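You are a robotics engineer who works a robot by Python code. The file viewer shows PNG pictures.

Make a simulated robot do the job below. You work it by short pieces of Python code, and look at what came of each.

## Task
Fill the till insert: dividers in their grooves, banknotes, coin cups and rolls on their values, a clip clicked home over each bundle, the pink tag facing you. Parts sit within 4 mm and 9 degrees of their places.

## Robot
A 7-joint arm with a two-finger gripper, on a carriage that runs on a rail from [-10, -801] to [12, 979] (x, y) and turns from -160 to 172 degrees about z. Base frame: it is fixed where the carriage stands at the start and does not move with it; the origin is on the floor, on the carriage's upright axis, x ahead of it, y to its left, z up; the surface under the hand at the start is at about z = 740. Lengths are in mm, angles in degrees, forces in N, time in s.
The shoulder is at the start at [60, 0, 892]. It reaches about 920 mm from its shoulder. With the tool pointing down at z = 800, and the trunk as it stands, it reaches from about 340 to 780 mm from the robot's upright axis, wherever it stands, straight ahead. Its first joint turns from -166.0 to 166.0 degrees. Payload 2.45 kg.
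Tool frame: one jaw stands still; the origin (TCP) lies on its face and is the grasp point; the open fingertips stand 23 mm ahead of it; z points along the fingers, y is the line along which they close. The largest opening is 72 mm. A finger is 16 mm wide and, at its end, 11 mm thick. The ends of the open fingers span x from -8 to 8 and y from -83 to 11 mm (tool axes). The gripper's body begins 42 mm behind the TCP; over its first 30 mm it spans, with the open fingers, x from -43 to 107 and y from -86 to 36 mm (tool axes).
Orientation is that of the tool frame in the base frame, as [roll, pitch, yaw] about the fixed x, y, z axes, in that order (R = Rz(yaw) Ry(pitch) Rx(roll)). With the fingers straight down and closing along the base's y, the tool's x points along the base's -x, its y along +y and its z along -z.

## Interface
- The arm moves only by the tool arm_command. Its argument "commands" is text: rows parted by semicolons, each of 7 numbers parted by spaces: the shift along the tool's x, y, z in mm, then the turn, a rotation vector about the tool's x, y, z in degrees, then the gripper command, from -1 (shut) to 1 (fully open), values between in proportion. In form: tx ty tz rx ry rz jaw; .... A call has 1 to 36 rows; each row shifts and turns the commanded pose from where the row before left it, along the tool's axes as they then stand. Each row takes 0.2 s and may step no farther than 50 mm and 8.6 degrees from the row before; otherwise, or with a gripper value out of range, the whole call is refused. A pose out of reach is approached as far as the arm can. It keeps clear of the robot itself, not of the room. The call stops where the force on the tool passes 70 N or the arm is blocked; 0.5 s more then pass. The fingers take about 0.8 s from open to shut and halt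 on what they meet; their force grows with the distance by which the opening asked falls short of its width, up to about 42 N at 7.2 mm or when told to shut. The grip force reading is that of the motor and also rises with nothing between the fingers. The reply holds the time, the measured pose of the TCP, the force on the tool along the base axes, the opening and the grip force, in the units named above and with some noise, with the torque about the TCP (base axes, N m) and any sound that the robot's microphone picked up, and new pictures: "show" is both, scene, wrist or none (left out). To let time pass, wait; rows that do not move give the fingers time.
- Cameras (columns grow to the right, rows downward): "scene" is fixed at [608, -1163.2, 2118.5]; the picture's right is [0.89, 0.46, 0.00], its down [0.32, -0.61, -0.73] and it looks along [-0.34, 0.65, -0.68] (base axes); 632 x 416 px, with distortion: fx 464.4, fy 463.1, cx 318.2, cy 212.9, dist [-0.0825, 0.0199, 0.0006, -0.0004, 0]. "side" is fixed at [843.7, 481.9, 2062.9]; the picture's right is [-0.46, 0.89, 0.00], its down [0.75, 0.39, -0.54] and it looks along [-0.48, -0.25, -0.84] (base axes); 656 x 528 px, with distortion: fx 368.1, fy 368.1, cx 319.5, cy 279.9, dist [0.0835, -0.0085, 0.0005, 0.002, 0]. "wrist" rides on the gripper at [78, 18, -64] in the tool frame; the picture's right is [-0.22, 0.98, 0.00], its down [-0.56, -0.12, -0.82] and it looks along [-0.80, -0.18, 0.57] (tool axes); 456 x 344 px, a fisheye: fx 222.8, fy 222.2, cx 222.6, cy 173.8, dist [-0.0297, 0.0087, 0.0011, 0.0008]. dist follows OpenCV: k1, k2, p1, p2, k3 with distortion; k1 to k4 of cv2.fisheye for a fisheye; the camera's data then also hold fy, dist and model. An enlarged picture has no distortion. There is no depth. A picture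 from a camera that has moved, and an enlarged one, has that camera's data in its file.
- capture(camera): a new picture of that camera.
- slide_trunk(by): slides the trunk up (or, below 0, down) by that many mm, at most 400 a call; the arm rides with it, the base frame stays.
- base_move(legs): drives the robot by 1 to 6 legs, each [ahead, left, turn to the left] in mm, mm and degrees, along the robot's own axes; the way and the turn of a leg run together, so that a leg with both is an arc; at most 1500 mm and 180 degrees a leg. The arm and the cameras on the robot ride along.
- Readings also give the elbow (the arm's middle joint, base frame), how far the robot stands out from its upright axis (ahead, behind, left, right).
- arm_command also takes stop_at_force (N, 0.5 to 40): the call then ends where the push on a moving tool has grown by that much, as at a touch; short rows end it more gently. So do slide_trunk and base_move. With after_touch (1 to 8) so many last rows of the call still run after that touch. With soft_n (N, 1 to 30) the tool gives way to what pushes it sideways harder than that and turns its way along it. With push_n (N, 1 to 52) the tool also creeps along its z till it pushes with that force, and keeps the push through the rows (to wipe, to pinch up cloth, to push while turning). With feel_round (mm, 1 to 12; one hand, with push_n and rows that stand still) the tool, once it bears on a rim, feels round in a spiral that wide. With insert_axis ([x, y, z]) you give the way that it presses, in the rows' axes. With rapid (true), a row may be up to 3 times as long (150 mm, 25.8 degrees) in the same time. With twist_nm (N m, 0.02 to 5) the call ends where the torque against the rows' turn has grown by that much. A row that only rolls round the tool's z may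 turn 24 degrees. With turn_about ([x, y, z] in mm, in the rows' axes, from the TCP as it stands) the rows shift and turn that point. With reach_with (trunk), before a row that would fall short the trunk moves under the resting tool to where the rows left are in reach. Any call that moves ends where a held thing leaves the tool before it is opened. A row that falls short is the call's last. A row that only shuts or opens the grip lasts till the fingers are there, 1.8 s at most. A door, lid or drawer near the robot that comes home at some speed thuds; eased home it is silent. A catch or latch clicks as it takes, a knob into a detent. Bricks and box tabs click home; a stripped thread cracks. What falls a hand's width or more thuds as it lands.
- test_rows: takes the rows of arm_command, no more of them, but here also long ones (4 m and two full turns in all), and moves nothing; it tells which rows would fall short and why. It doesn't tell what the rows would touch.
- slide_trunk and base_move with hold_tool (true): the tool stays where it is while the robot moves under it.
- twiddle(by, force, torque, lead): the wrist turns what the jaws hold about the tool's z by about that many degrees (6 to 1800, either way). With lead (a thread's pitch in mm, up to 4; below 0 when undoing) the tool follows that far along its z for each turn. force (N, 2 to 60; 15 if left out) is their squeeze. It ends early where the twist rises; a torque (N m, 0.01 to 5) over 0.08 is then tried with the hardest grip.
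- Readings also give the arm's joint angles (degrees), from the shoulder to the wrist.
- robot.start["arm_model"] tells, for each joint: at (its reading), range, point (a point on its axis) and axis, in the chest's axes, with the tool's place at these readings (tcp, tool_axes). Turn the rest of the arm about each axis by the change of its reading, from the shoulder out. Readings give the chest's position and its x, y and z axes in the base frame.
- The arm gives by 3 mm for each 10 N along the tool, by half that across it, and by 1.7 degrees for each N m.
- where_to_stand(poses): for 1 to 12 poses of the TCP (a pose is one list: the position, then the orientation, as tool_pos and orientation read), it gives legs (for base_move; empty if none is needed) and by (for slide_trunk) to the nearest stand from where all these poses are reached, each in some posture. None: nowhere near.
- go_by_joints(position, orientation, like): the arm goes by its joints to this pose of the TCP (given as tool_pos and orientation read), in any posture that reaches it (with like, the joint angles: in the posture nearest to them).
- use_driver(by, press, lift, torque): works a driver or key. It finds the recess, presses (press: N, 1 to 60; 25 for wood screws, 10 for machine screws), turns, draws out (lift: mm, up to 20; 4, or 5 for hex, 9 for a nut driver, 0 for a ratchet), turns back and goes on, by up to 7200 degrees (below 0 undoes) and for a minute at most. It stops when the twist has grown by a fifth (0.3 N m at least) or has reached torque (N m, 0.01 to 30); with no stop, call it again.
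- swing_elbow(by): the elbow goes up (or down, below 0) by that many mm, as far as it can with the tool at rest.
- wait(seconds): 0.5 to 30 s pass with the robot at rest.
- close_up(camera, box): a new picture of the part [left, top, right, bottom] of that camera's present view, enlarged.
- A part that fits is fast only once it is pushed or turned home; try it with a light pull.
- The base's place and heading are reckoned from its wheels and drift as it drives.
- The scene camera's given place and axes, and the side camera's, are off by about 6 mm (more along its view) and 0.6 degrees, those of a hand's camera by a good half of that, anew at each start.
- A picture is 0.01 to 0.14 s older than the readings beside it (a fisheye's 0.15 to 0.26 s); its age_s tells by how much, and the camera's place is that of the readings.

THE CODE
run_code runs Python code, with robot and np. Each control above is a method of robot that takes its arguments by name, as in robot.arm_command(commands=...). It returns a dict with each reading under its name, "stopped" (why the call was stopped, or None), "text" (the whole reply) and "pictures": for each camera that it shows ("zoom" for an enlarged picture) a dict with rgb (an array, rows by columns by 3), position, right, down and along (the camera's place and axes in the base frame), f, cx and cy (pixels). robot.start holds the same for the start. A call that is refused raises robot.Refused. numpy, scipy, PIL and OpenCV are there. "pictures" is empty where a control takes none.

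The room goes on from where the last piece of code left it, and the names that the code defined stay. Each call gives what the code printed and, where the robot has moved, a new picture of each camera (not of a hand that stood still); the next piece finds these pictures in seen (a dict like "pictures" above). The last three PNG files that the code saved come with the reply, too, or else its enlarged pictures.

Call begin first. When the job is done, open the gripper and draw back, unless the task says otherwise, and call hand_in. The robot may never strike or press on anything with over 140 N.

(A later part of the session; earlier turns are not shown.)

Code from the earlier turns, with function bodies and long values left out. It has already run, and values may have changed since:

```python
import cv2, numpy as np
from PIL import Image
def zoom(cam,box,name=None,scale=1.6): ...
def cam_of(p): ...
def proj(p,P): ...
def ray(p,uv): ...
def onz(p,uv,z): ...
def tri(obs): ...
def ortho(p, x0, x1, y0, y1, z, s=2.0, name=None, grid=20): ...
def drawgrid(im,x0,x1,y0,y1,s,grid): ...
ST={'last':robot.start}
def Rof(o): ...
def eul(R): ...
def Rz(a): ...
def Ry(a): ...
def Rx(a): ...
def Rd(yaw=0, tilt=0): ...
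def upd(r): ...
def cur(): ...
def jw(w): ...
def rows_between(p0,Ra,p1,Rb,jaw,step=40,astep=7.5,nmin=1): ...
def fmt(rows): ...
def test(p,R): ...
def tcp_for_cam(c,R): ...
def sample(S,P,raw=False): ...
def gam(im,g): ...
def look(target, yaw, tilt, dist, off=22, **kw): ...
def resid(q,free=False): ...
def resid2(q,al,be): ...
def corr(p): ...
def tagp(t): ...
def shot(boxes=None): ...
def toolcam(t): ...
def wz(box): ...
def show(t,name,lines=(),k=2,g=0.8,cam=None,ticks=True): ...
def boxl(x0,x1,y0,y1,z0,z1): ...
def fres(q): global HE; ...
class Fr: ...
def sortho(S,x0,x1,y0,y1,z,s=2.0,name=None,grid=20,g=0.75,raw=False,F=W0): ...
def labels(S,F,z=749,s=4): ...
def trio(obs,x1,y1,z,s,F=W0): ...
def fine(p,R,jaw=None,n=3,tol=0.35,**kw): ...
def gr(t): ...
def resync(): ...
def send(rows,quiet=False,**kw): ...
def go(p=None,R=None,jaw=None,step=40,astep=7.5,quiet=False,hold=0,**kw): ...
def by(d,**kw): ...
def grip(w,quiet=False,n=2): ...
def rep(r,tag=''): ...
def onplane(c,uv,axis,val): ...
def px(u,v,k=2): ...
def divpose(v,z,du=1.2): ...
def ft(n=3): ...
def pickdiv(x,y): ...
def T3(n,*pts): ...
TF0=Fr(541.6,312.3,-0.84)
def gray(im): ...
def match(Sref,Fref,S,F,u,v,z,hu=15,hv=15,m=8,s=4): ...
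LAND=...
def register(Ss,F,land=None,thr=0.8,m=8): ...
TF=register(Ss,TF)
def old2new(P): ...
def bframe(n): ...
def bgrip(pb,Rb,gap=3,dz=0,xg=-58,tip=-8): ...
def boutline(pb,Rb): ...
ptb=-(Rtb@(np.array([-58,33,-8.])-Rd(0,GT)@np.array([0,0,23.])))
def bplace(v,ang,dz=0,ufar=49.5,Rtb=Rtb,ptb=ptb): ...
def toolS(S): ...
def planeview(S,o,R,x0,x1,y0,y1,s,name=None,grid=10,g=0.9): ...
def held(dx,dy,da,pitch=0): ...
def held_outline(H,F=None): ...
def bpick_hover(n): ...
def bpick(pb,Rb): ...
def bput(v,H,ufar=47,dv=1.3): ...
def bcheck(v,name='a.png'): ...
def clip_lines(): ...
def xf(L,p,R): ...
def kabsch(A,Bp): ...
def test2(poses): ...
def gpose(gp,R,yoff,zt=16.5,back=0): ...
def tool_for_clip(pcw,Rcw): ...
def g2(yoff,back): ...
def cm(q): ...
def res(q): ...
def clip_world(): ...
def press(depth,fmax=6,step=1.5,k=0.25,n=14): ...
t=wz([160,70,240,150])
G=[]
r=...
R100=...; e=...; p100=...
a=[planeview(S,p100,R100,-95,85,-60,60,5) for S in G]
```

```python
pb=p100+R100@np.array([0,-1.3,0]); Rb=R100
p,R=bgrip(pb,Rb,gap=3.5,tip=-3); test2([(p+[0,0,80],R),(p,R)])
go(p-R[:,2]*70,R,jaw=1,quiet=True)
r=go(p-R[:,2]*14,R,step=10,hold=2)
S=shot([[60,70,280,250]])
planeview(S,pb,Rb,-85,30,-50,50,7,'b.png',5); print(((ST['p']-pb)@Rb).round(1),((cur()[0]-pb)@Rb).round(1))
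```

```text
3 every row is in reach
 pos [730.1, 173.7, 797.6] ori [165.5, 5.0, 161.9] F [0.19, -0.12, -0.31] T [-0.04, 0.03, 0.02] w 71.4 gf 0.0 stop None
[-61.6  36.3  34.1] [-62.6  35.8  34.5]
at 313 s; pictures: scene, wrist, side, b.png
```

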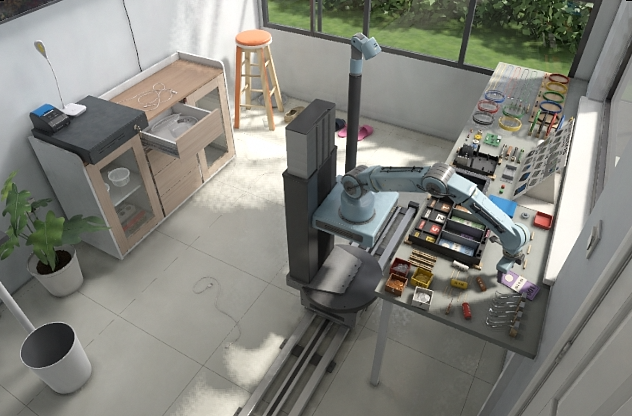

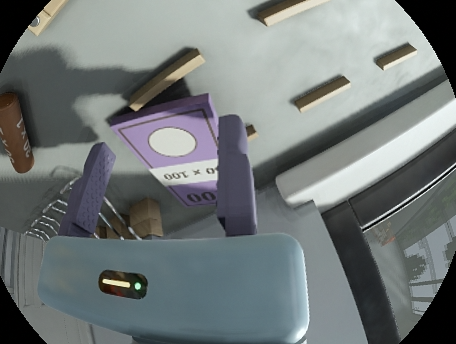

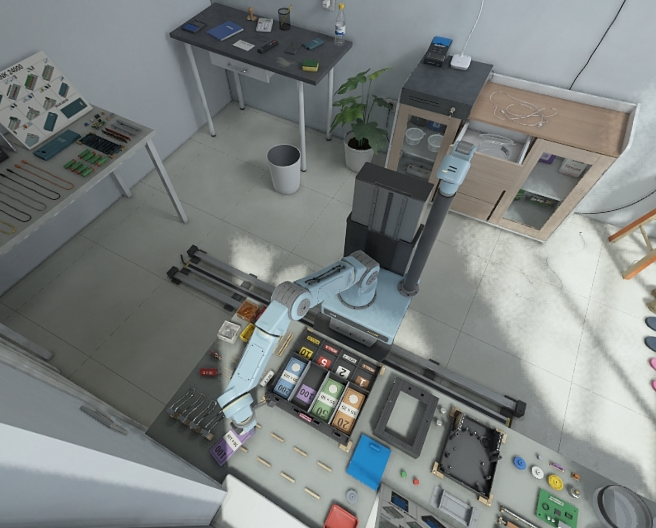

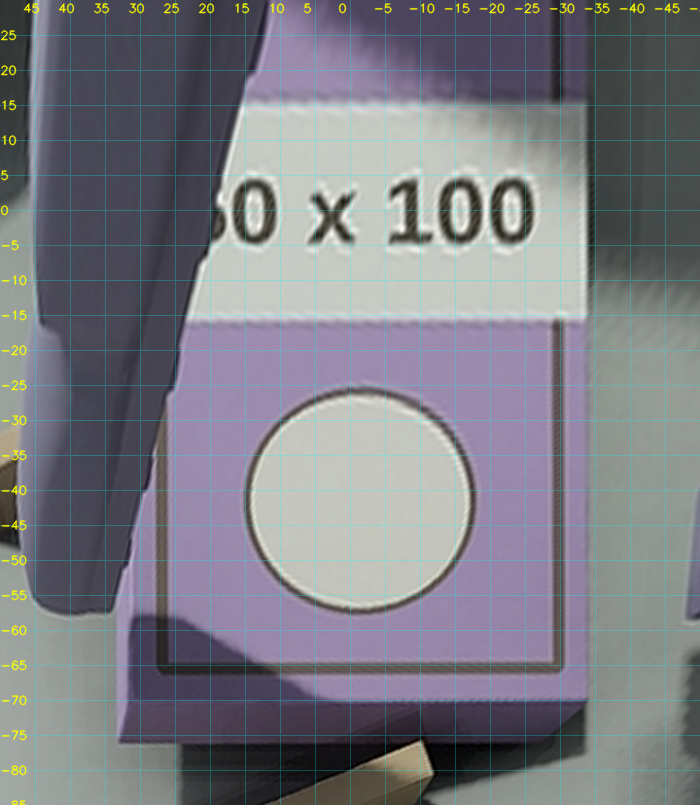

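```python
pb=pb+Rb@np.array([0,-1.0,0])
p,R=bgrip(pb,Rb,gap=3.0,tip=-1.5); r=go(p,R,step=3,stop_at_force=3,hold=1)
p,R=bgrip(pb,Rb,gap=1.0,tip=-1.8); r=go(p,R,jaw=jw(68),step=1,hold=2)
p,R=bgrip(pb,Rb,gap=1.0,tip=-7); r=go(p,R,step=1,stop_at_force=2.5)
print(((cur()[0]+cur()[1]@np.array([0,0,23.])-pb)@Rb).round(1))
r=grip(58,n=3); pT,RT=cur()
r=by([0,0,18],step=3,hold=2,stop_at_force=6)
S=shot([[90,100,240,250],[140,170,230,240]]); show(S['tiles'][0],'b.png')
Hh=dict(Rtb=RT.T@Rb,ptb=RT.T@(pb-pT)); print(Hh['ptb']-ptb)
planeview(toolS(S),Hh['ptb'],Hh['Rtb'],-85,85,-50,50,6,'a.png');
```

```text
pos [732.4, 174.3, 785.7] ori [165.5, 5.0, 161.9] F [0.7, -0.6, 0.0] T [-0.02, 0.05, -0.03] w 71.4 gf 0.2 stop None
 pos [731.1, 173.4, 784.4] ori [165.7, 4.7, 162.4] F [0.01, -0.1, -0.32] T [0.02, 0.01, 0.01] w 67.6 gf 0.0 stop None
 pos [732.1, 173.6, 782.3] ori [165.8, 4.7, 162.2] F [-0.8, 0.3, 1.3] T [-0.06, -0.01, -0.04] w 67.6 gf 0.1 stop stopped in row 6: the force on the tool changed by as much as was asked; the commanded pose now lies on the row's line, as far along as the tool got
    stopped in row 6: the force on the tool changed by as much as was asked; the commanded pose now lies on the row's line, as far along as the tool got
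[-58.7  33.4  -3.3]
 pos [734.1, 173.0, 782.2] ori [165.9, 4.7, 162.2] F [-0.01, -0.24, 0.51] T [-0.02, 0.0, -0.01] w 64.9 gf 41.3 stop None
 pos [733.1, 175.0, 800.4] ori [165.8, 4.7, 162.2] F [0.17, -0.1, -0.13] T [0.01, 0.01, -0.01] w 64.9 gf 40.6 stop None
[ 1.74266115 -0.35144999  4.30829863]
at 320 s; pictures: scene, wrist, side, b.png, a.png
```

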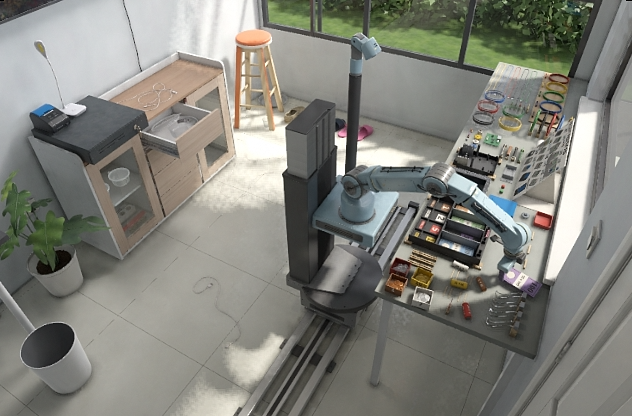

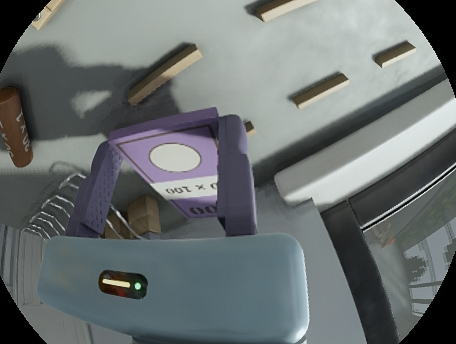

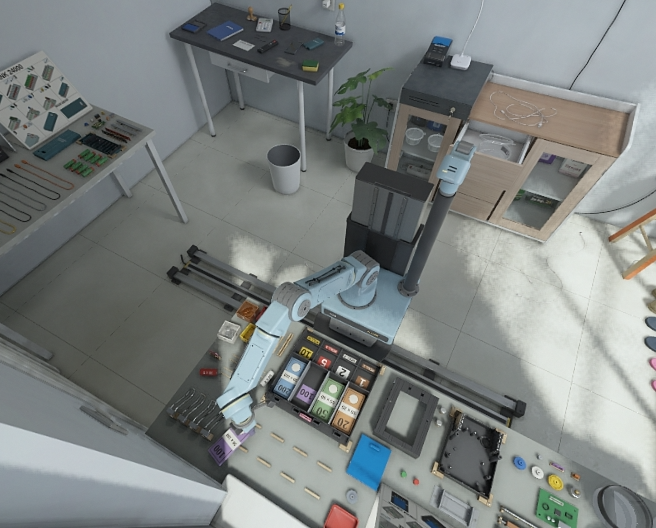

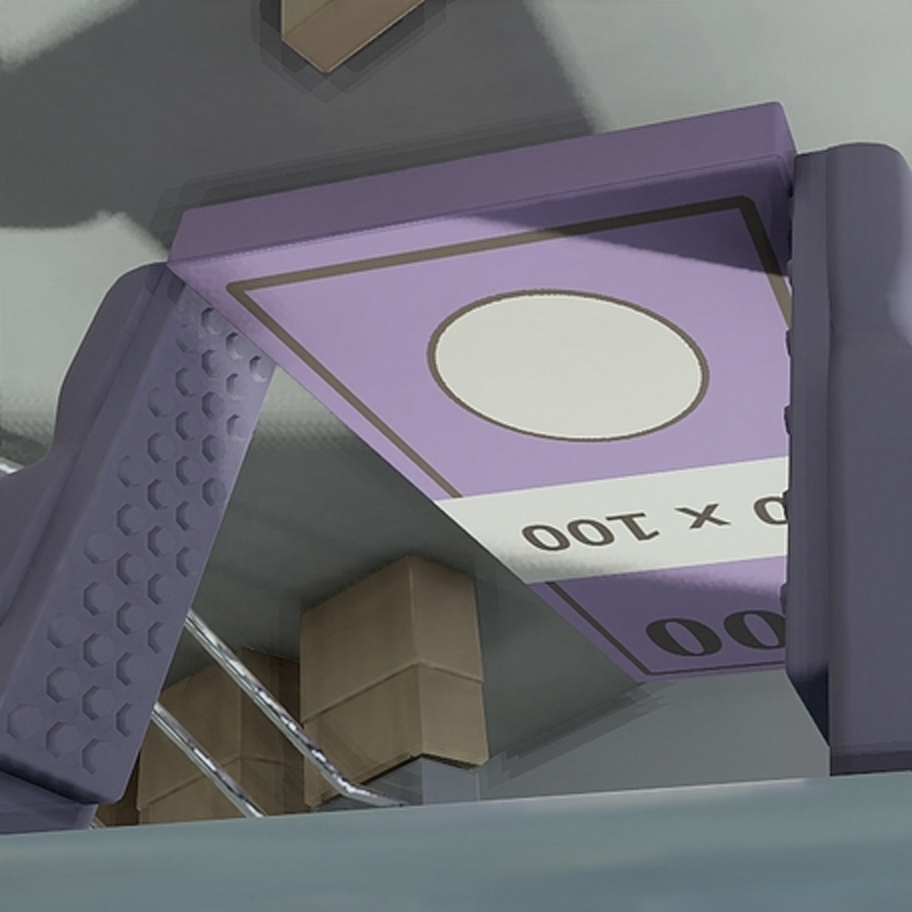

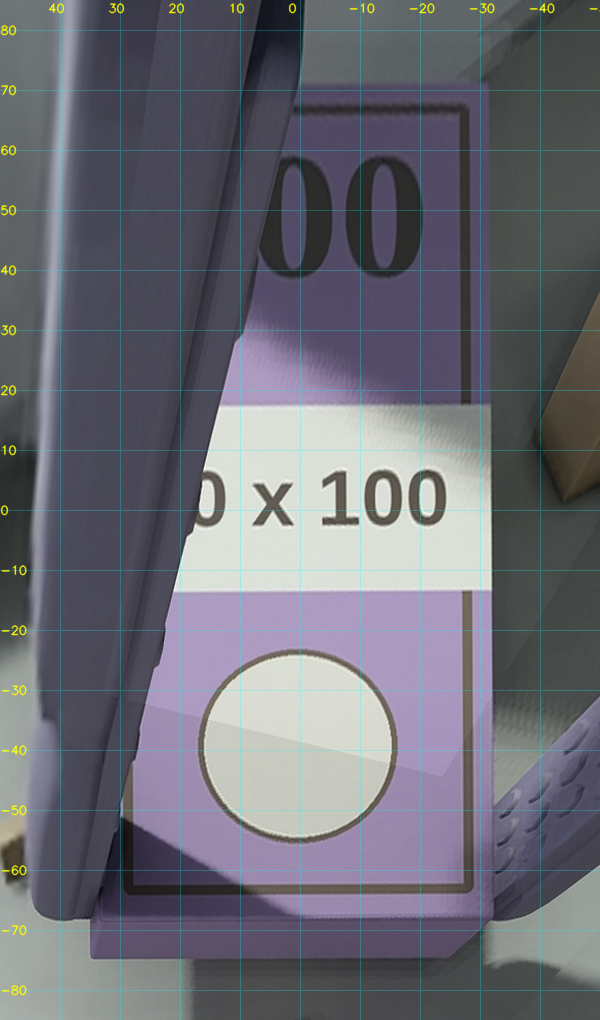

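```python
H=dict(Rtb=Hh['Rtb']@Rz(0.3),ptb=Hh['ptb']+Hh['Rtb']@np.array([1.7,0.9,0]))
by([0,0,85],step=10,quiet=True)
ang=21.5; v=-38.5+0.8; uf=48.7
p,R=bplace(v,ang,0,uf,**H); print([(p+R@np.array([x,0,23.]))[2].round(1) for x in (-8,8)])
p,R=bplace(v,ang,80,uf,**H); go(p,R,step=15,astep=3,quiet=True)
p,R=bplace(v,ang,48,uf,**H); go(p,R,step=8,hold=1,quiet=True)
S=shot([[90,100,240,250]]); planeview(toolS(S),H['ptb'],H['Rtb'],-85,85,-50,50,5,'b.png')
p,R=bplace(v,ang,0.5,uf,**H); r=go(p,R,step=4,stop_at_force=2.5,hold=1)
print(TF.l(held_outline(H)).round(1))
if held_outline(H)[1][2]<753:
    grip(62,n=3); grip(65.6,n=4); grip(72,n=3); by([0,1,4],quiet=True); by([0,0,56],step=15)
    S=bcheck(-38.5)
```

```text
[np.float64(797.0), np.float64(801.6)]
 pos [480.6, 308.6, 846.7] ori [-179.6, -16.7, 179.1] F [-0.1, 0.5, -0.8] T [0.03, 0.04, 0.03] w 64.9 gf 41.0 stop stopped in row 7: the force on the tool changed by as much as was asked; the commanded pose now lies on the row's line, as far along as the tool got
    stopped in row 7: the force on the tool changed by as much as was asked; the commanded pose now lies on the row's line, as far along as the tool got
[[-80.7 -70.9 825.8]
 [ 49.6 -70.7 774.5]
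 [ 49.4  -4.7 774.4]
 [-80.9  -4.9 825.7]]
at 330 s; pictures: scene, wrist, side, b.png
```

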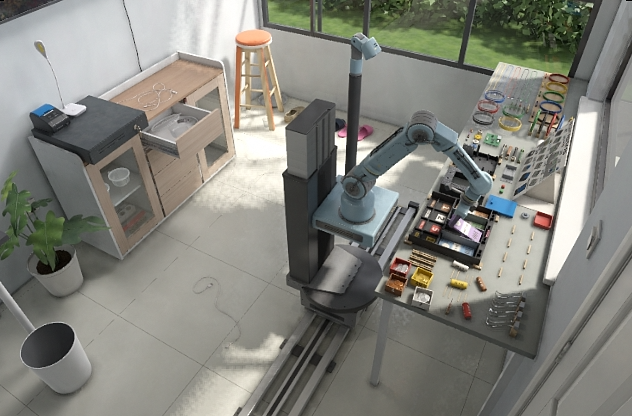

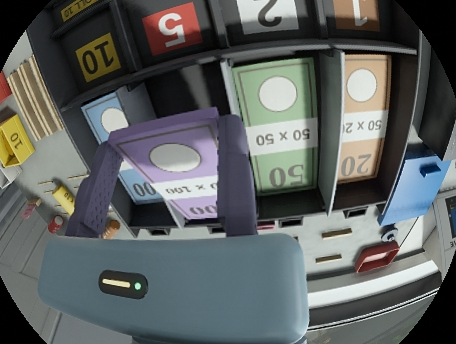

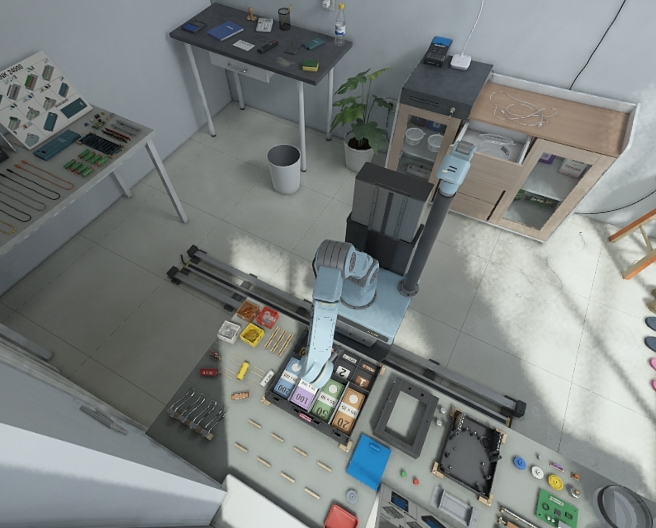

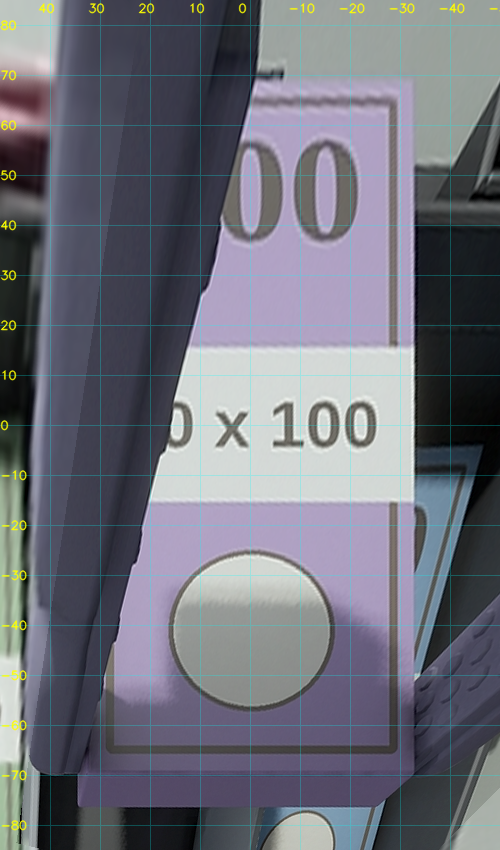

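```python
print(ft(2))
S=shot([[90,100,240,250]]); planeview(toolS(S),H['ptb'],H['Rtb'],-85,85,-50,50,5,'b.png')
z=zoom('side',[280,365,340,420],'a.png',1.2)
```

```text
(array([-0.22, -0.08, -0.18]), array([0.005, 0.005, 0.005]), [480.6, 308.6, 846.7])
at 331 s; pictures: scene, wrist, side, b.png, a.png
```

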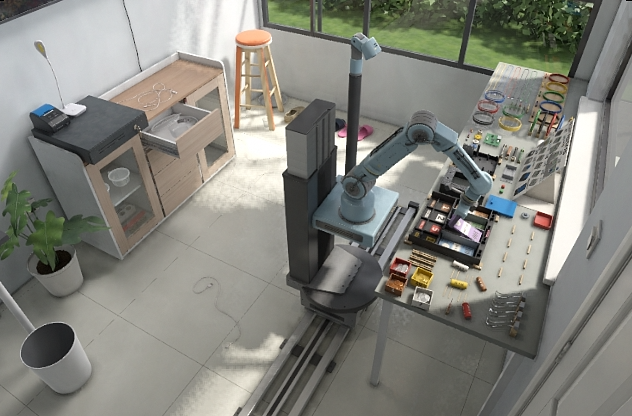

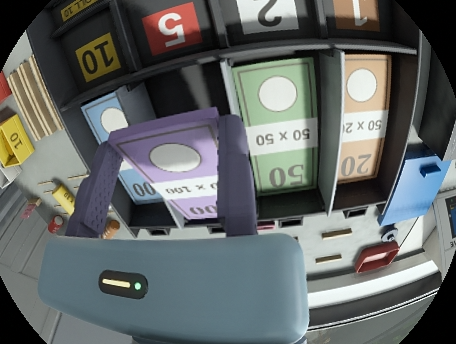

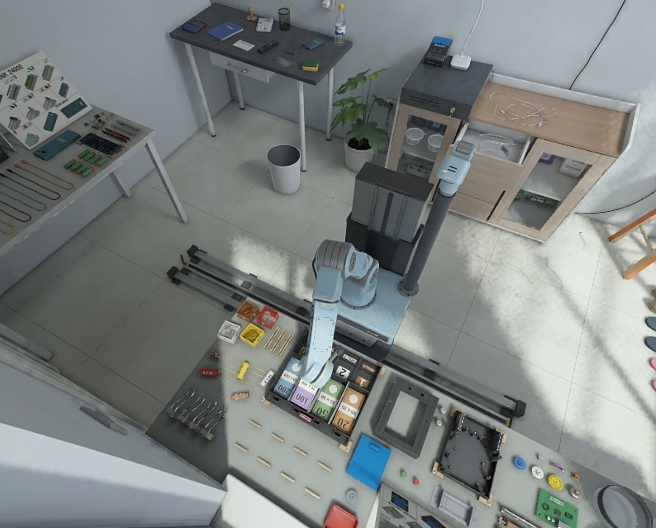

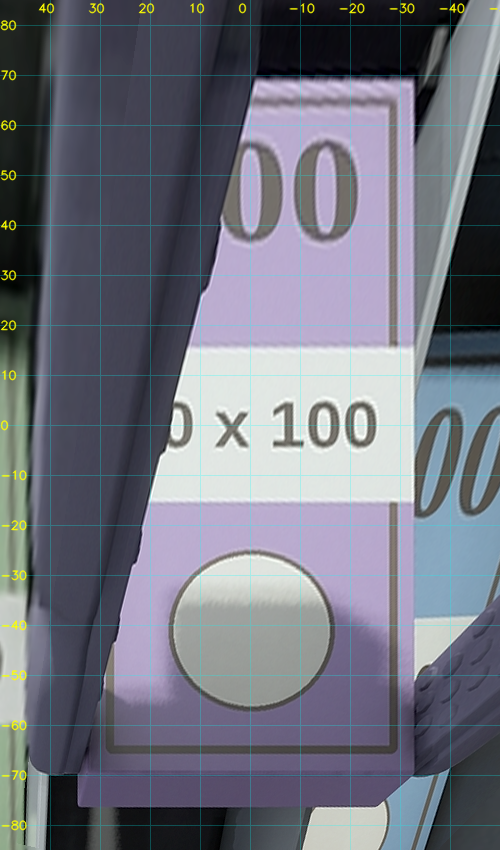

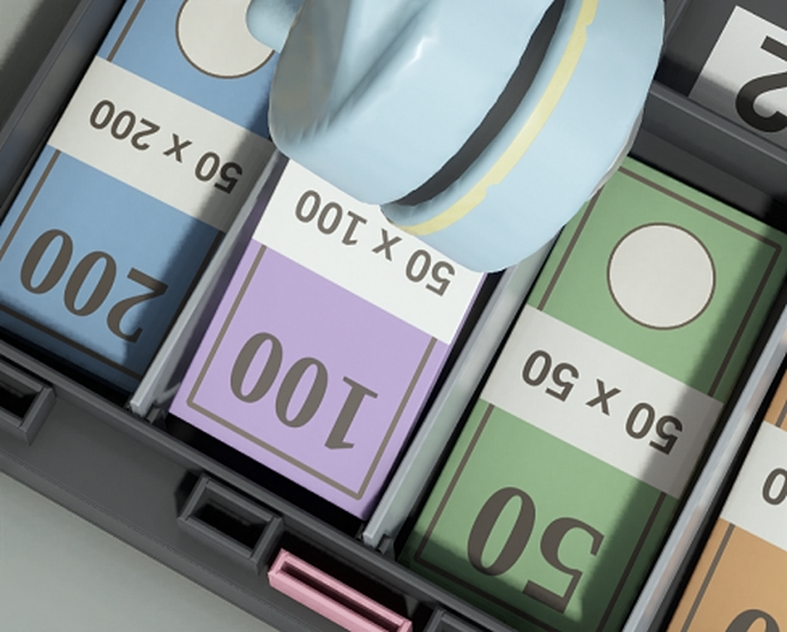

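```python
v=-38.3
p,R=bplace(v,ang,0.5,uf,**H); r=go(p,R,step=3,stop_at_force=3.5,hold=1)
print(TF.l(held_outline(H)).round(1))
if held_outline(H)[1][2]<753:
    grip(62,n=3); grip(65.6,n=4); grip(72,n=3); by([0,1,4],quiet=True); by([0,0,56],step=15)
    S=bcheck(-38.5)
```

```text
pos [479.6, 308.0, 824.1] ori [-179.6, -16.7, 179.1] F [-0.4, -0.1, -0.1] T [0.03, 0.01, 0.0] w 64.9 gf 40.8 stop None
[[-81.7 -71.5 803.2]
 [ 48.6 -71.3 751.9]
 [ 48.4  -5.3 751.8]
 [-81.8  -5.5 803.1]]
 pos [479.6, 307.9, 823.9] ori [-179.6, -16.7, 178.7] F [0.39, 0.17, -0.52] T [0.02, 0.06, 0.03] w 65.4 gf 18.2 stop None
 pos [479.7, 307.9, 823.9] ori [-179.6, -16.7, 178.7] F [0.14, 0.11, -0.1] T [0.03, 0.02, -0.04] w 65.9 gf 0.4 stop None
 pos [479.6, 307.9, 823.9] ori [-179.6, -16.7, 178.7] F [-0.05, -0.29, 0.11] T [-0.03, 0.0, 0.02] w 71.7 gf 0.2 stop None
 pos [478.5, 309.7, 881.1] ori [-179.6, -16.7, 178.7] F [-1.8, -1.0, 0.3] T [0.01, -0.03, 0.02] w 71.7 gf 0.0 stop None
at 339 s; pictures: scene, wrist, side, a.png
```

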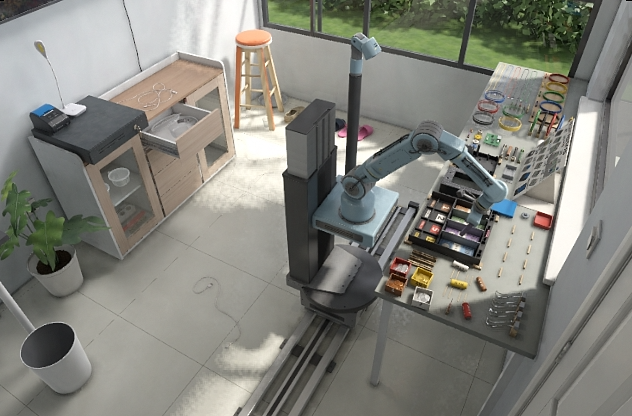

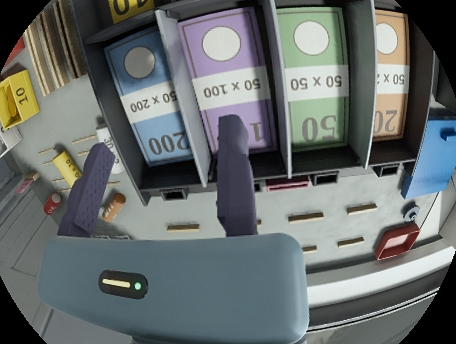

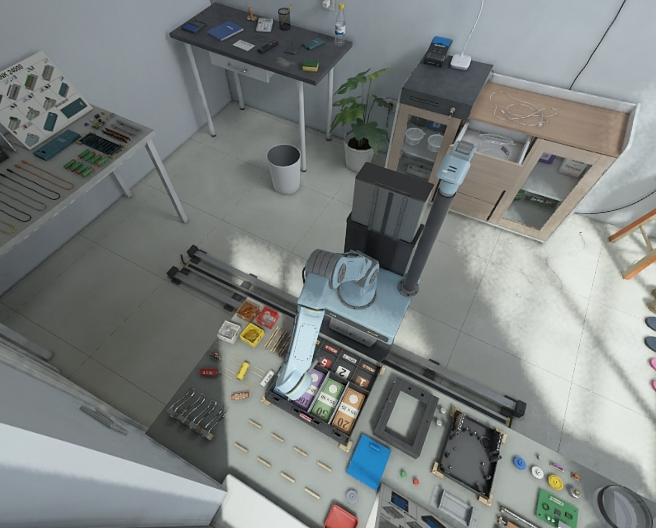

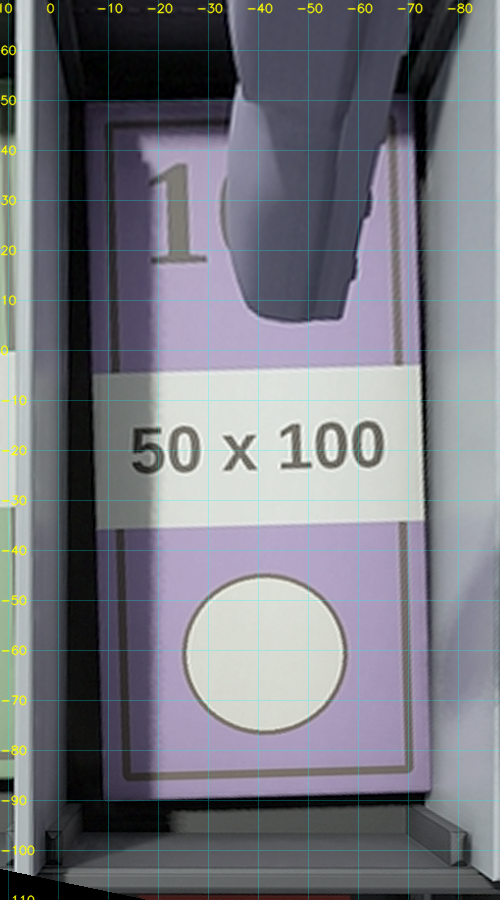

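```python
LC=LAND[4:]
def meas_bundle(S,F,v,z=756.2):
    s=4; im=sortho(S,-95,20,v-42,v+42,z,s,None,0,g=1,F=F).astype(int)
    hsv=cv2.cvtColor(im.astype(np.uint8),cv2.COLOR_RGB2HSV); sat=cv2.GaussianBlur(hsv[...,1].astype(np.float32),(0,0),1)
    gm=cv2.GaussianBlur(np.log(im.min(2)+8.).astype(np.float32),(0,0),1)
    # circle outline (dark ring, r=15.9)
    best=None; th=np.linspace(0,2*np.pi,90,endpoint=False)
    def sc(u,w):
        f=lambda r: cv2.remap(gm,((v+42-(w+r*np.sin(th)))*s).astype(np.float32)[None],((20-(u+r*np.cos(th)))*s).astype(np.float32)[None],cv2.INTER_LINEAR)[0]
        return np.mean(f(14.6)-f(15.8))
    c=max(((sc(u,w),u,w) for u in np.arange(-68,-52,.25) for w in np.arange(v-6,v+6,.25)))
    # band edges
    gy=np.gradient(sat,axis=0); ws=np.arange(v-22,v+23,2.); E=[]
    for w in ws:
        j=int((v+42-w)*s); col=gy[:,j-3:j+4].mean(1)
        a=int((20-3)*s)+np.argmin(col[int((20-3)*s):int((20+9)*s)]); b=int((20+29)*s)+np.argmax(col[int((20+29)*s):int((20+40)*s)]); E.append(20-(a+b)/2/s)
    from scipy.stats import theilslopes
    k,b0,_,_=theilslopes(E,ws-v); a=-np.degrees(np.arctan(k)); u=np.median(np.array(E)-k*(ws-v))
    return np.array([u+19.3,c[2]+41*np.sin(np.radians(a))-v,a,c[1]+41+19.3]).round(1)
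def meas_all(vs=(115.7,38.5,-38.5,-115.7)):
    out={}
    for pair in ([a for a in vs if a>0],[a for a in vs if a<0]):
        if not pair: continue
        vc=np.sign(pair[0])*77
        p,R=look(TF.w([-70,vc-5,756]),0,-22,270,24); go(p,R,jaw=1,hold=2,quiet=True); S=shot([[100,0,240,140],[220,0,360,140],[150,50,310,210]])
        F=register([S],TF,[l for l in LC if l[2]*vc>0 or abs(l[2])<50])
        for v in pair: out[v]=meas_bundle(S,F,v); print(v,out[v])
    return out,S,F
mb,S,F=meas_all()
sortho(S,-215,90,-170,30,756,3,'a.png',0,F=F,g=0.8);
```

```text
(-128, 115.5) [-1.   0.3] 0.99 ; (-128, 38.5) [-1.2  0.4] 0.99 ; (-128, -38.5) [-1.3  0.5] 0.97 ; 
fit [-1.28  0.11] -0.14 rms 0.05
115.7 [-1.  -0.7  1.8 -1.2]
38.5 [ 2.1 -1.9  1.6  1.8]
(-128, 38.5) [ 0.8 -2.7] 0.99 ; (-128, -38.5) [ 0.7 -2.7] 0.99 ; (-128, -115.5) [ 0.6 -2.7] 0.82 ; 
fit [ 0.74 -2.83] -0.06 rms 0.02
-38.5 [-0.4 -1.7  1.8 -0.7]
-115.7 [-2.3 -0.4  2.2 -2.4]
at 341 s; pictures: scene, wrist, side, a.png
```

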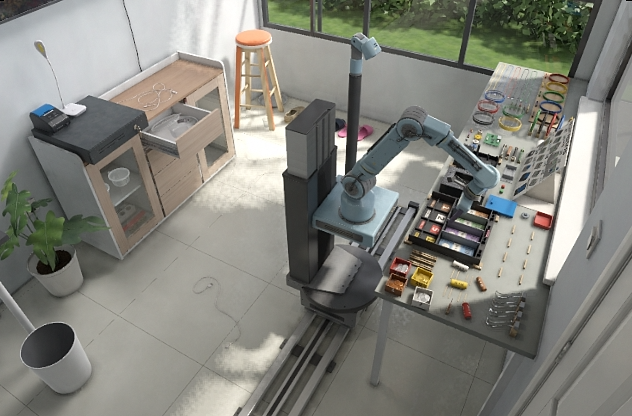

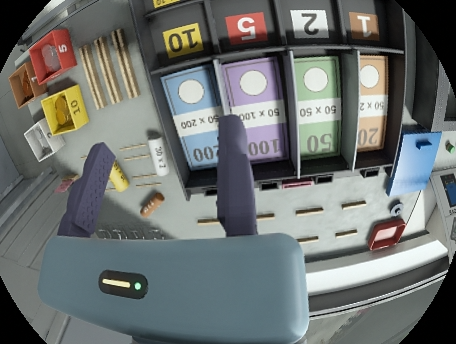

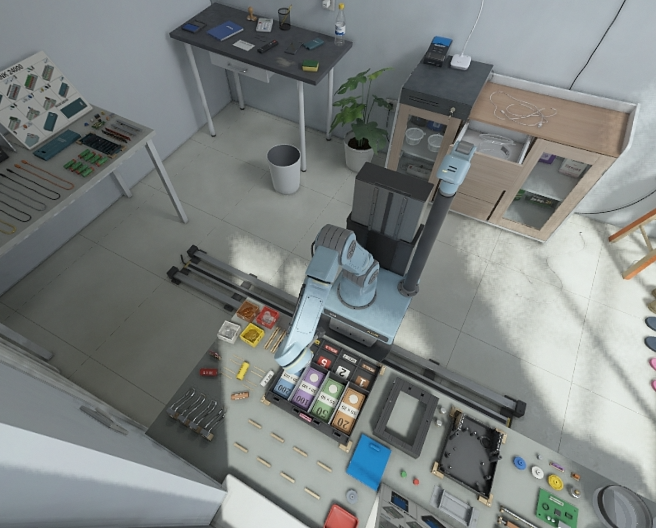

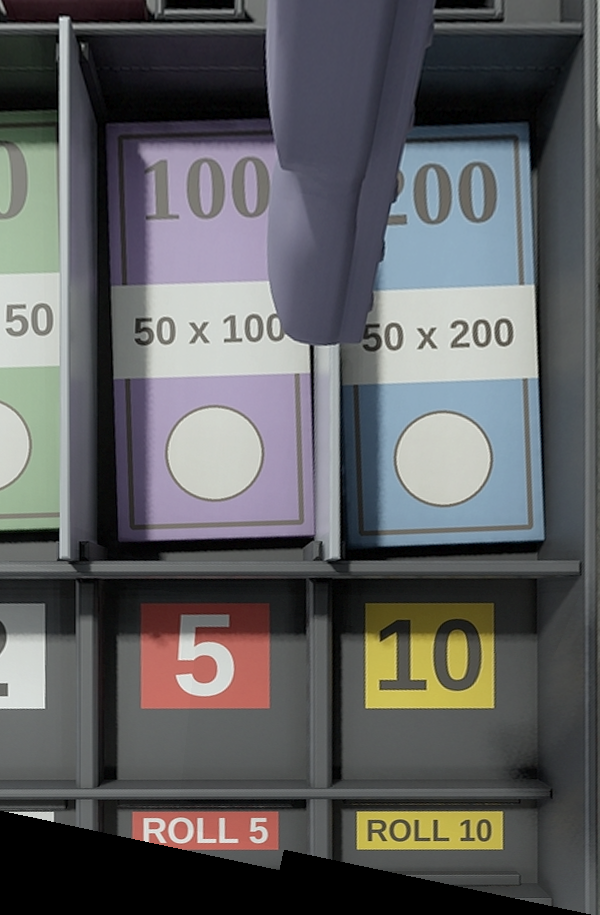

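```python
def nudge(v,du,dv,da):
    R=Rd(TF.a,0)
    go(TF.w([-25,v,860]),R,jaw=-1,quiet=True)
    go(TF.w([-25,v,788]),R,step=12,quiet=True,stop_at_force=6)
    r=go(TF.w([-25,v,775]),R,step=1.2,stop_at_force=3,quiet=True)
    by([0,0,-1.2],quiet=True); print(ft(1))
    go(ST['p']+Rz(TF.a)@np.array([du,dv,0]),Rz(da)@ST['R'],step=1.2,astep=1,hold=1)
    by([0,0,8],step=4,quiet=True); by([0,0,70],step=20,quiet=True)
nudge(38.5,-2.3,2.2,-1.6); nudge(-38.5,0.5,2.0,-1.8); nudge(-115.7,2.6,0.5,-2.2)
mb,S,F=meas_all()
```

```text
pos [517.8, 350.7, 778.2] ori [-180.0, 0.0, 179.4] F [0.8, 0.9, 0.0] T [0.0, -0.01, 0.02] w 0.0 gf 31.2 stop stopped in row 10: the force on the tool changed by as much as was asked; the commanded pose now lies on the row's line, as far along as the tool got
    stopped in row 10: the force on the tool changed by as much as was asked; the commanded pose now lies on the row's line, as far along as the tool got
(array([1.22, 0.81, 2.4 ]), array([0.01, 0.  , 0.03]), [517.8, 350.1, 778.5])
 pos [516.4, 351.0, 778.2] ori [180.0, 0.2, 178.0] F [1.1, -1.5, 5.1] T [-0.02, 0.03, 0.02] w 0.0 gf 35.5 stop None
 pos [518.1, 273.1, 778.4] ori [180.0, 0.1, 179.3] F [-0.2, 0.0, 0.1] T [-0.02, 0.03, 0.0] w 0.0 gf 31.5 stop stopped in row 10: the force on the tool changed by as much as was asked; the commanded pose now lies on the row's line, as far along as the tool got
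    stopped in row 10: the force on the tool changed by as much as was asked; the commanded pose now lies on the row's line, as far along as the tool got
(array([-0.33,  0.08,  2.57]), array([0.  , 0.03, 0.  ]), [518.1, 273.1, 778.4])
 pos [518.2, 277.0, 779.7] ori [-179.9, 0.2, 177.7] F [0.2, -1.0, 5.8] T [0.0, 0.04, 0.03] w 0.0 gf 35.4 stop None
 pos [516.2, 198.4, 779.0] ori [-180.0, 0.0, 179.5] F [-1.2, 0.3, 1.1] T [-0.02, 0.01, 0.01] w 0.0 gf 31.8 stop stopped in row 10: the force on the tool changed by as much as was asked; the commanded pose now lies on the row's line, as far along as the tool got
    stopped in row 10: the force on the tool changed by as much as was asked; the commanded pose now lies on the row's line, as far along as the tool got
(array([-0.19,  0.17,  2.9 ]), array([ 0.01,  0.03, -0.02]), [516.2, 198.4, 779.0])
 pos [517.4, 198.0, 779.1] ori [-180.0, 0.0, 177.2] F [-1.2, -1.5, 5.7] T [-0.04, 0.07, 0.03] w 0.0 gf 35.2 stop None
(-128, 115.5) [0.2 0.1] 0.99 ; (-128, 38.5) [0.4 0.5] 0.99 ; (-128, -38.5) [0.7 1. ] 0.95 ; 
fit [0.55 0.86] 0.16 rms 0.27
115.7 [-1.6 -1.2  1.8 -1.7]
38.5 [-0.8 -0.3  1.3 -0.7]
(-128, 38.5) [-0.1 -1. ] 0.99 ; (-128, -38.5) [-0.3 -0.6] 0.99 ; (-128, -115.5) [-0.5 -0.3] 0.82 ; 
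fit [-0.22 -0.93] -0.14 rms 0.22
-38.5 [-1.1  0.8  0.7 -1.2]
-115.7 [-0.8  0.8  1.8 -0.9]
at 376 s; pictures: scene, wrist, side, 665_zoom.png, 666_zoom.png, 667_zoom.png
```

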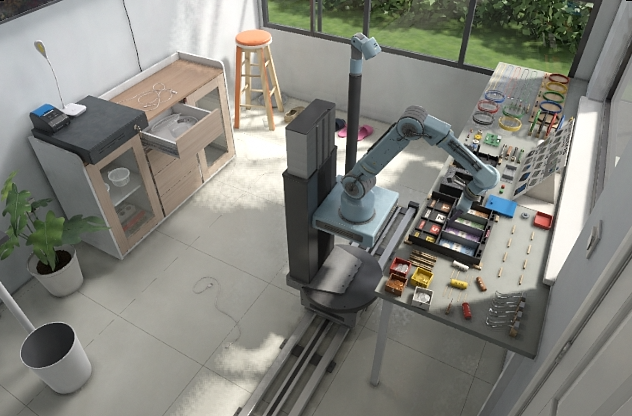

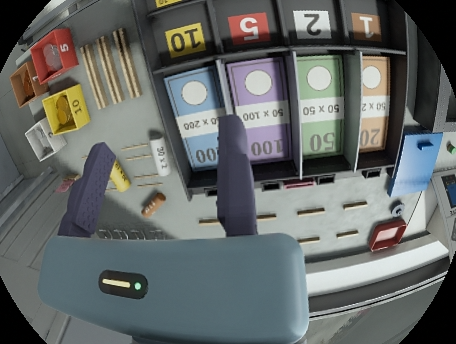

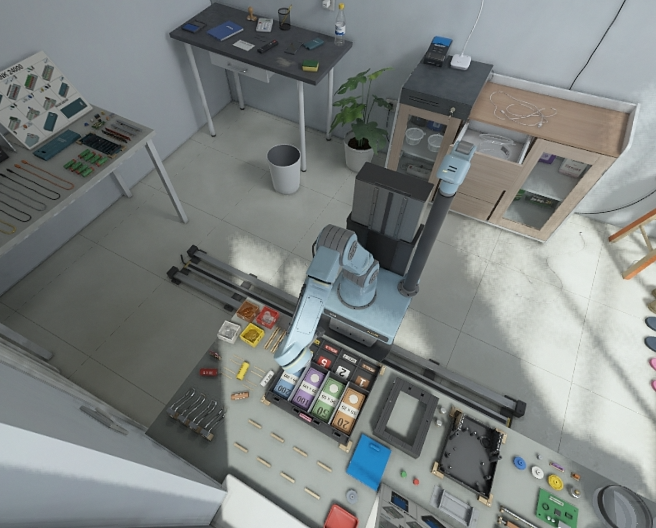

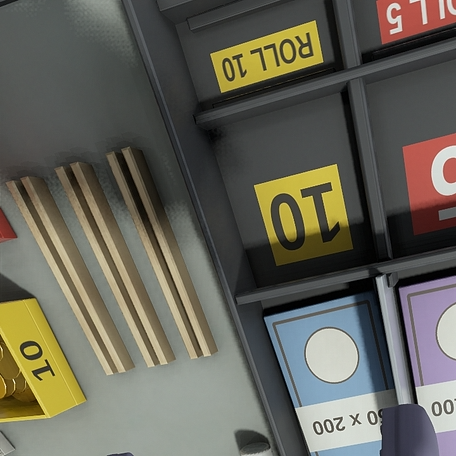

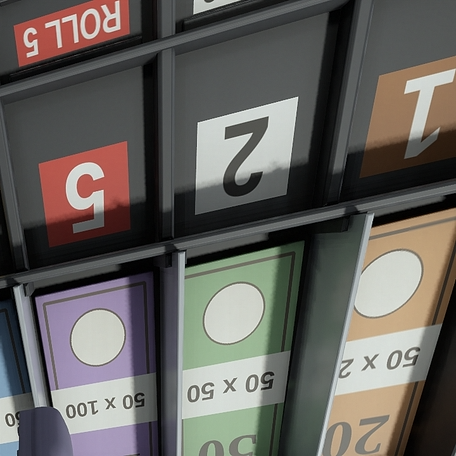

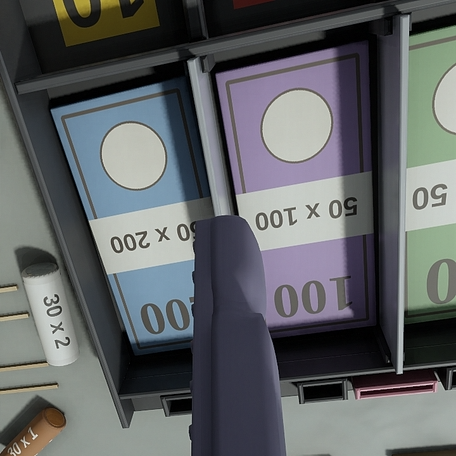

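```python
K=[]
for yaw,tilt,dist,tg in [(0,-38,190,TF.w([-180,-5,755])),(180,-8,190,TF.w([-180,20,755]))]:
    p,R=look(tg,yaw,tilt,dist,22); print(p.round())
    if yaw==180:
        go([450,310,920],Rd(-60,-10),quiet=True); go([450,310,920],Rd(-120,-10),quiet=True)
    r=go(p,R,hold=3); K.append(shot([[130,10,290,170],[60,0,200,140],[260,0,400,140]])); print(TF.l(corr(K[-1]['base'])['position']))
a=[sortho(S,-235,-90,-90,90,749,6,None,10,F=TF,g=0.6) for S in K]
Image.fromarray(a[0]).save('a.png');Image.fromarray(a[1]).save('b.png')
```

```text
[403. 315. 844.]
 pos [400.9, 315.2, 844.0] ori [-179.7, -38.0, 179.5] F [-0.19, 0.64, -0.54] T [0.01, -0.01, -0.04] w 71.6 gf 0.1 stop None
[-163.76168748   18.85440186  941.75773453]
[373. 330. 852.]
 pos [371.5, 328.8, 854.2] ori [-179.9, -7.9, 0.3] F [0.05, 0.19, -0.44] T [0.01, 0.01, -0.01] w 71.6 gf 0.2 stop None
[-101.62376825   -1.91688541  926.76947114]
at 384 s; pictures: scene, wrist, side, a.png, b.png
```

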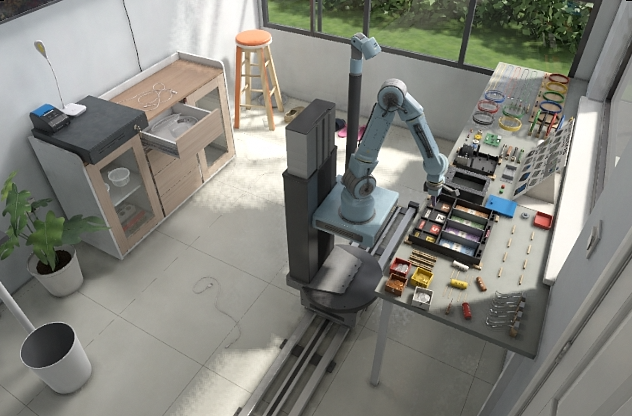

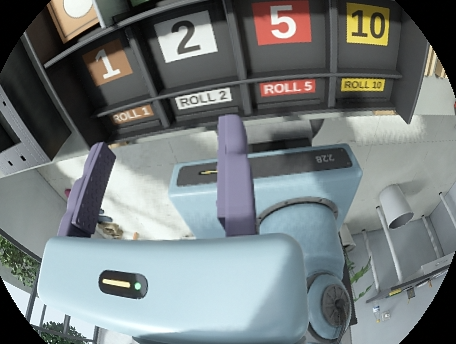

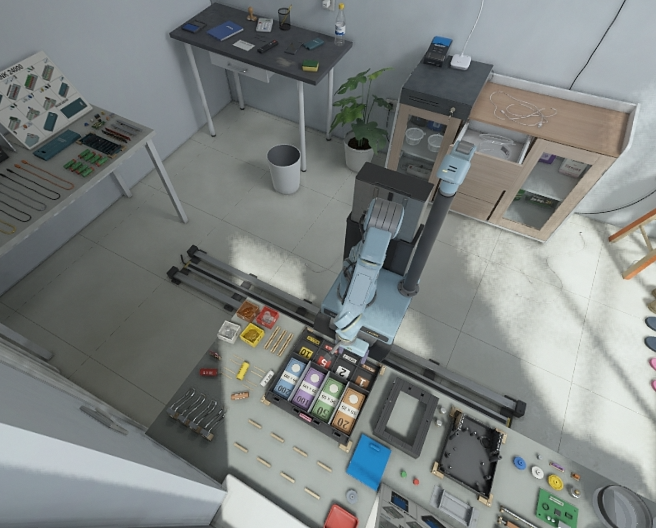

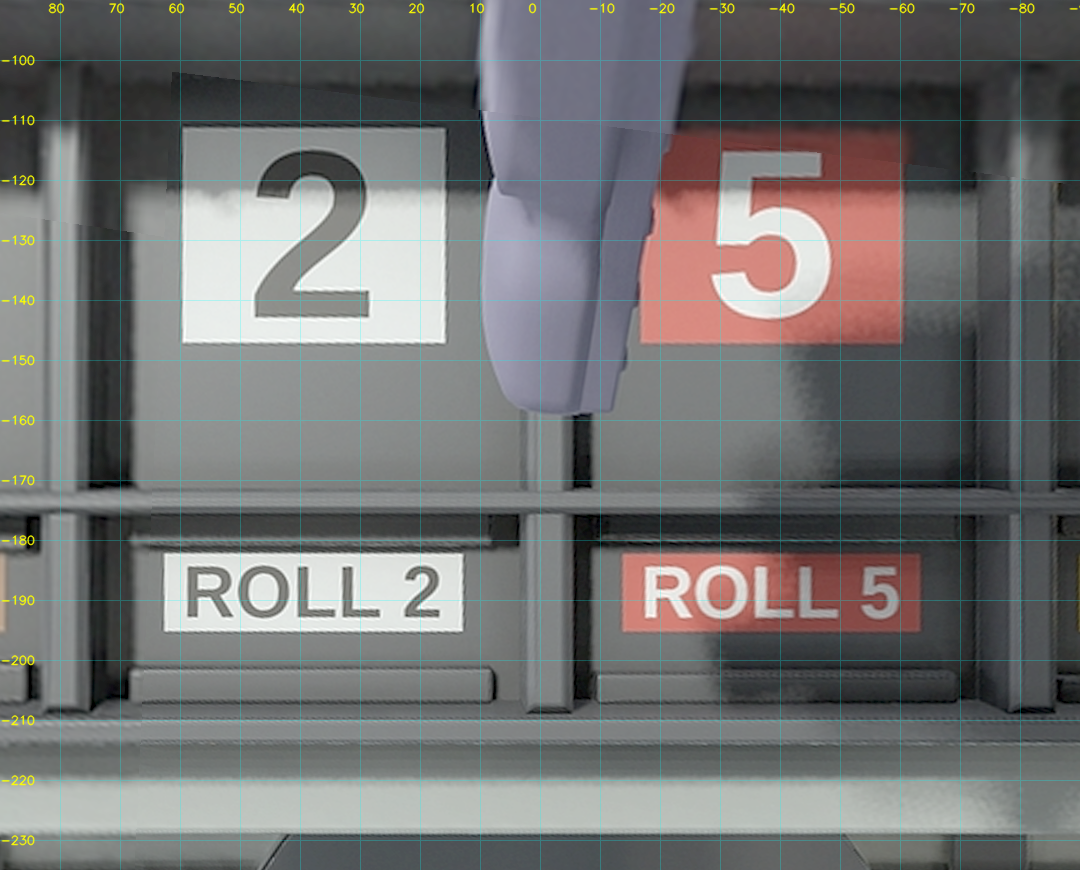

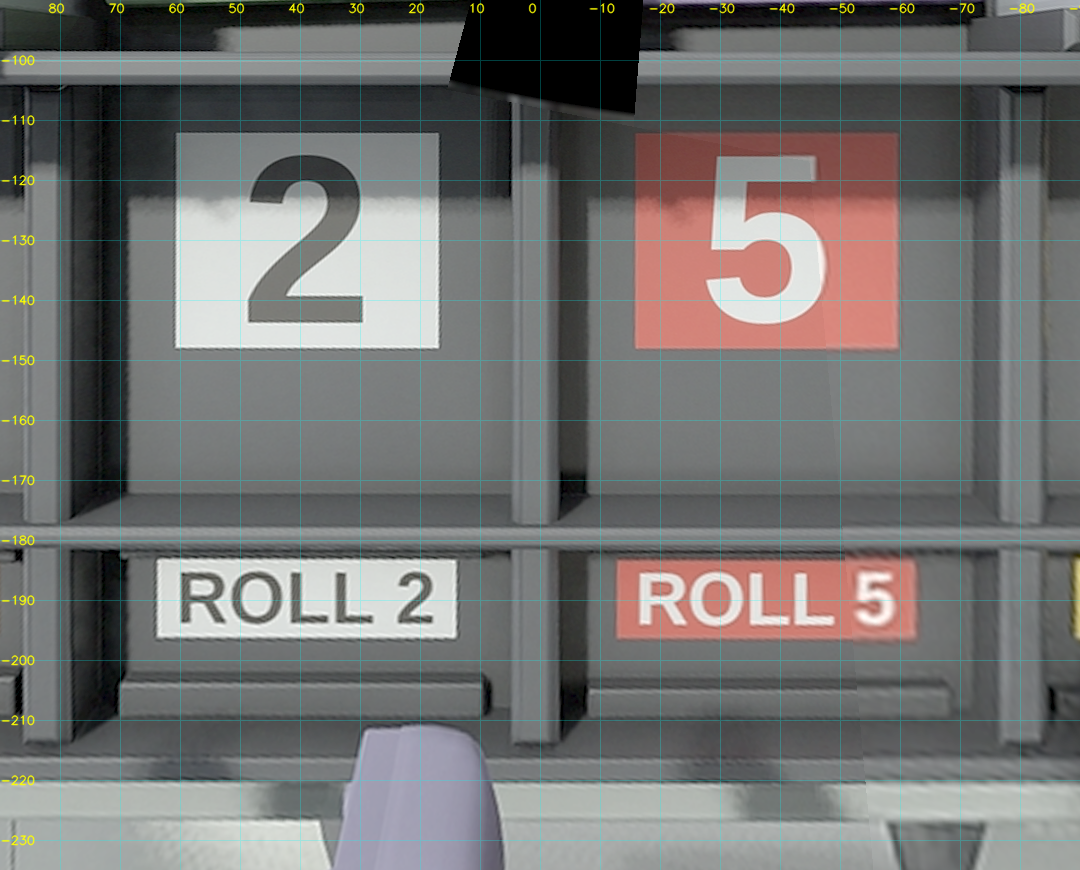

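```python
CUP={'10':(474.2,-3.8,-5.1),'5':(355.6,-2.8,0.3),'1':(369.9,-85.2,-0.7),'2':(477,-100.6,6)}
def cupframe(n):
    x,y,a=CUP[n]; p=old2new([x,y,0]); return Fr(p[0],p[1],a+TF.a-TF0.a)
def cuphover(n):
    F=cupframe(n); R=Rd(90+F.a)
    go(F.w([-35.5,0,870]),R,jaw=jw(10),quiet=True)
    r=go(F.w([-35.5,0,812]),R,step=12,hold=2)
    S=shot([[110,10,270,170]]); sortho(S,-45,45,-45,45,775.5,9,'a.png',5,F=F,g=0.8); print(F.l(ST['p']).round(1),F.l(cur()[0]).round(1)); return F
go([430,310,920],Rd(-120,0),quiet=True); go([430,250,920],Rd(-30,0),quiet=True); go([400,100,900],Rd(60,0),quiet=True)
F=cuphover('5')
```

```text
pos [321.1, -3.4, 812.2] ori [179.8, 0.2, -89.6] F [-0.49, 0.37, -0.4] T [0.03, -0.03, 0.0] w 9.9 gf 0.1 stop None
[-35.7  -0.1 812.1] [-36.3  -0.4 812.2]
at 395 s; pictures: scene, wrist, side, a.png
```

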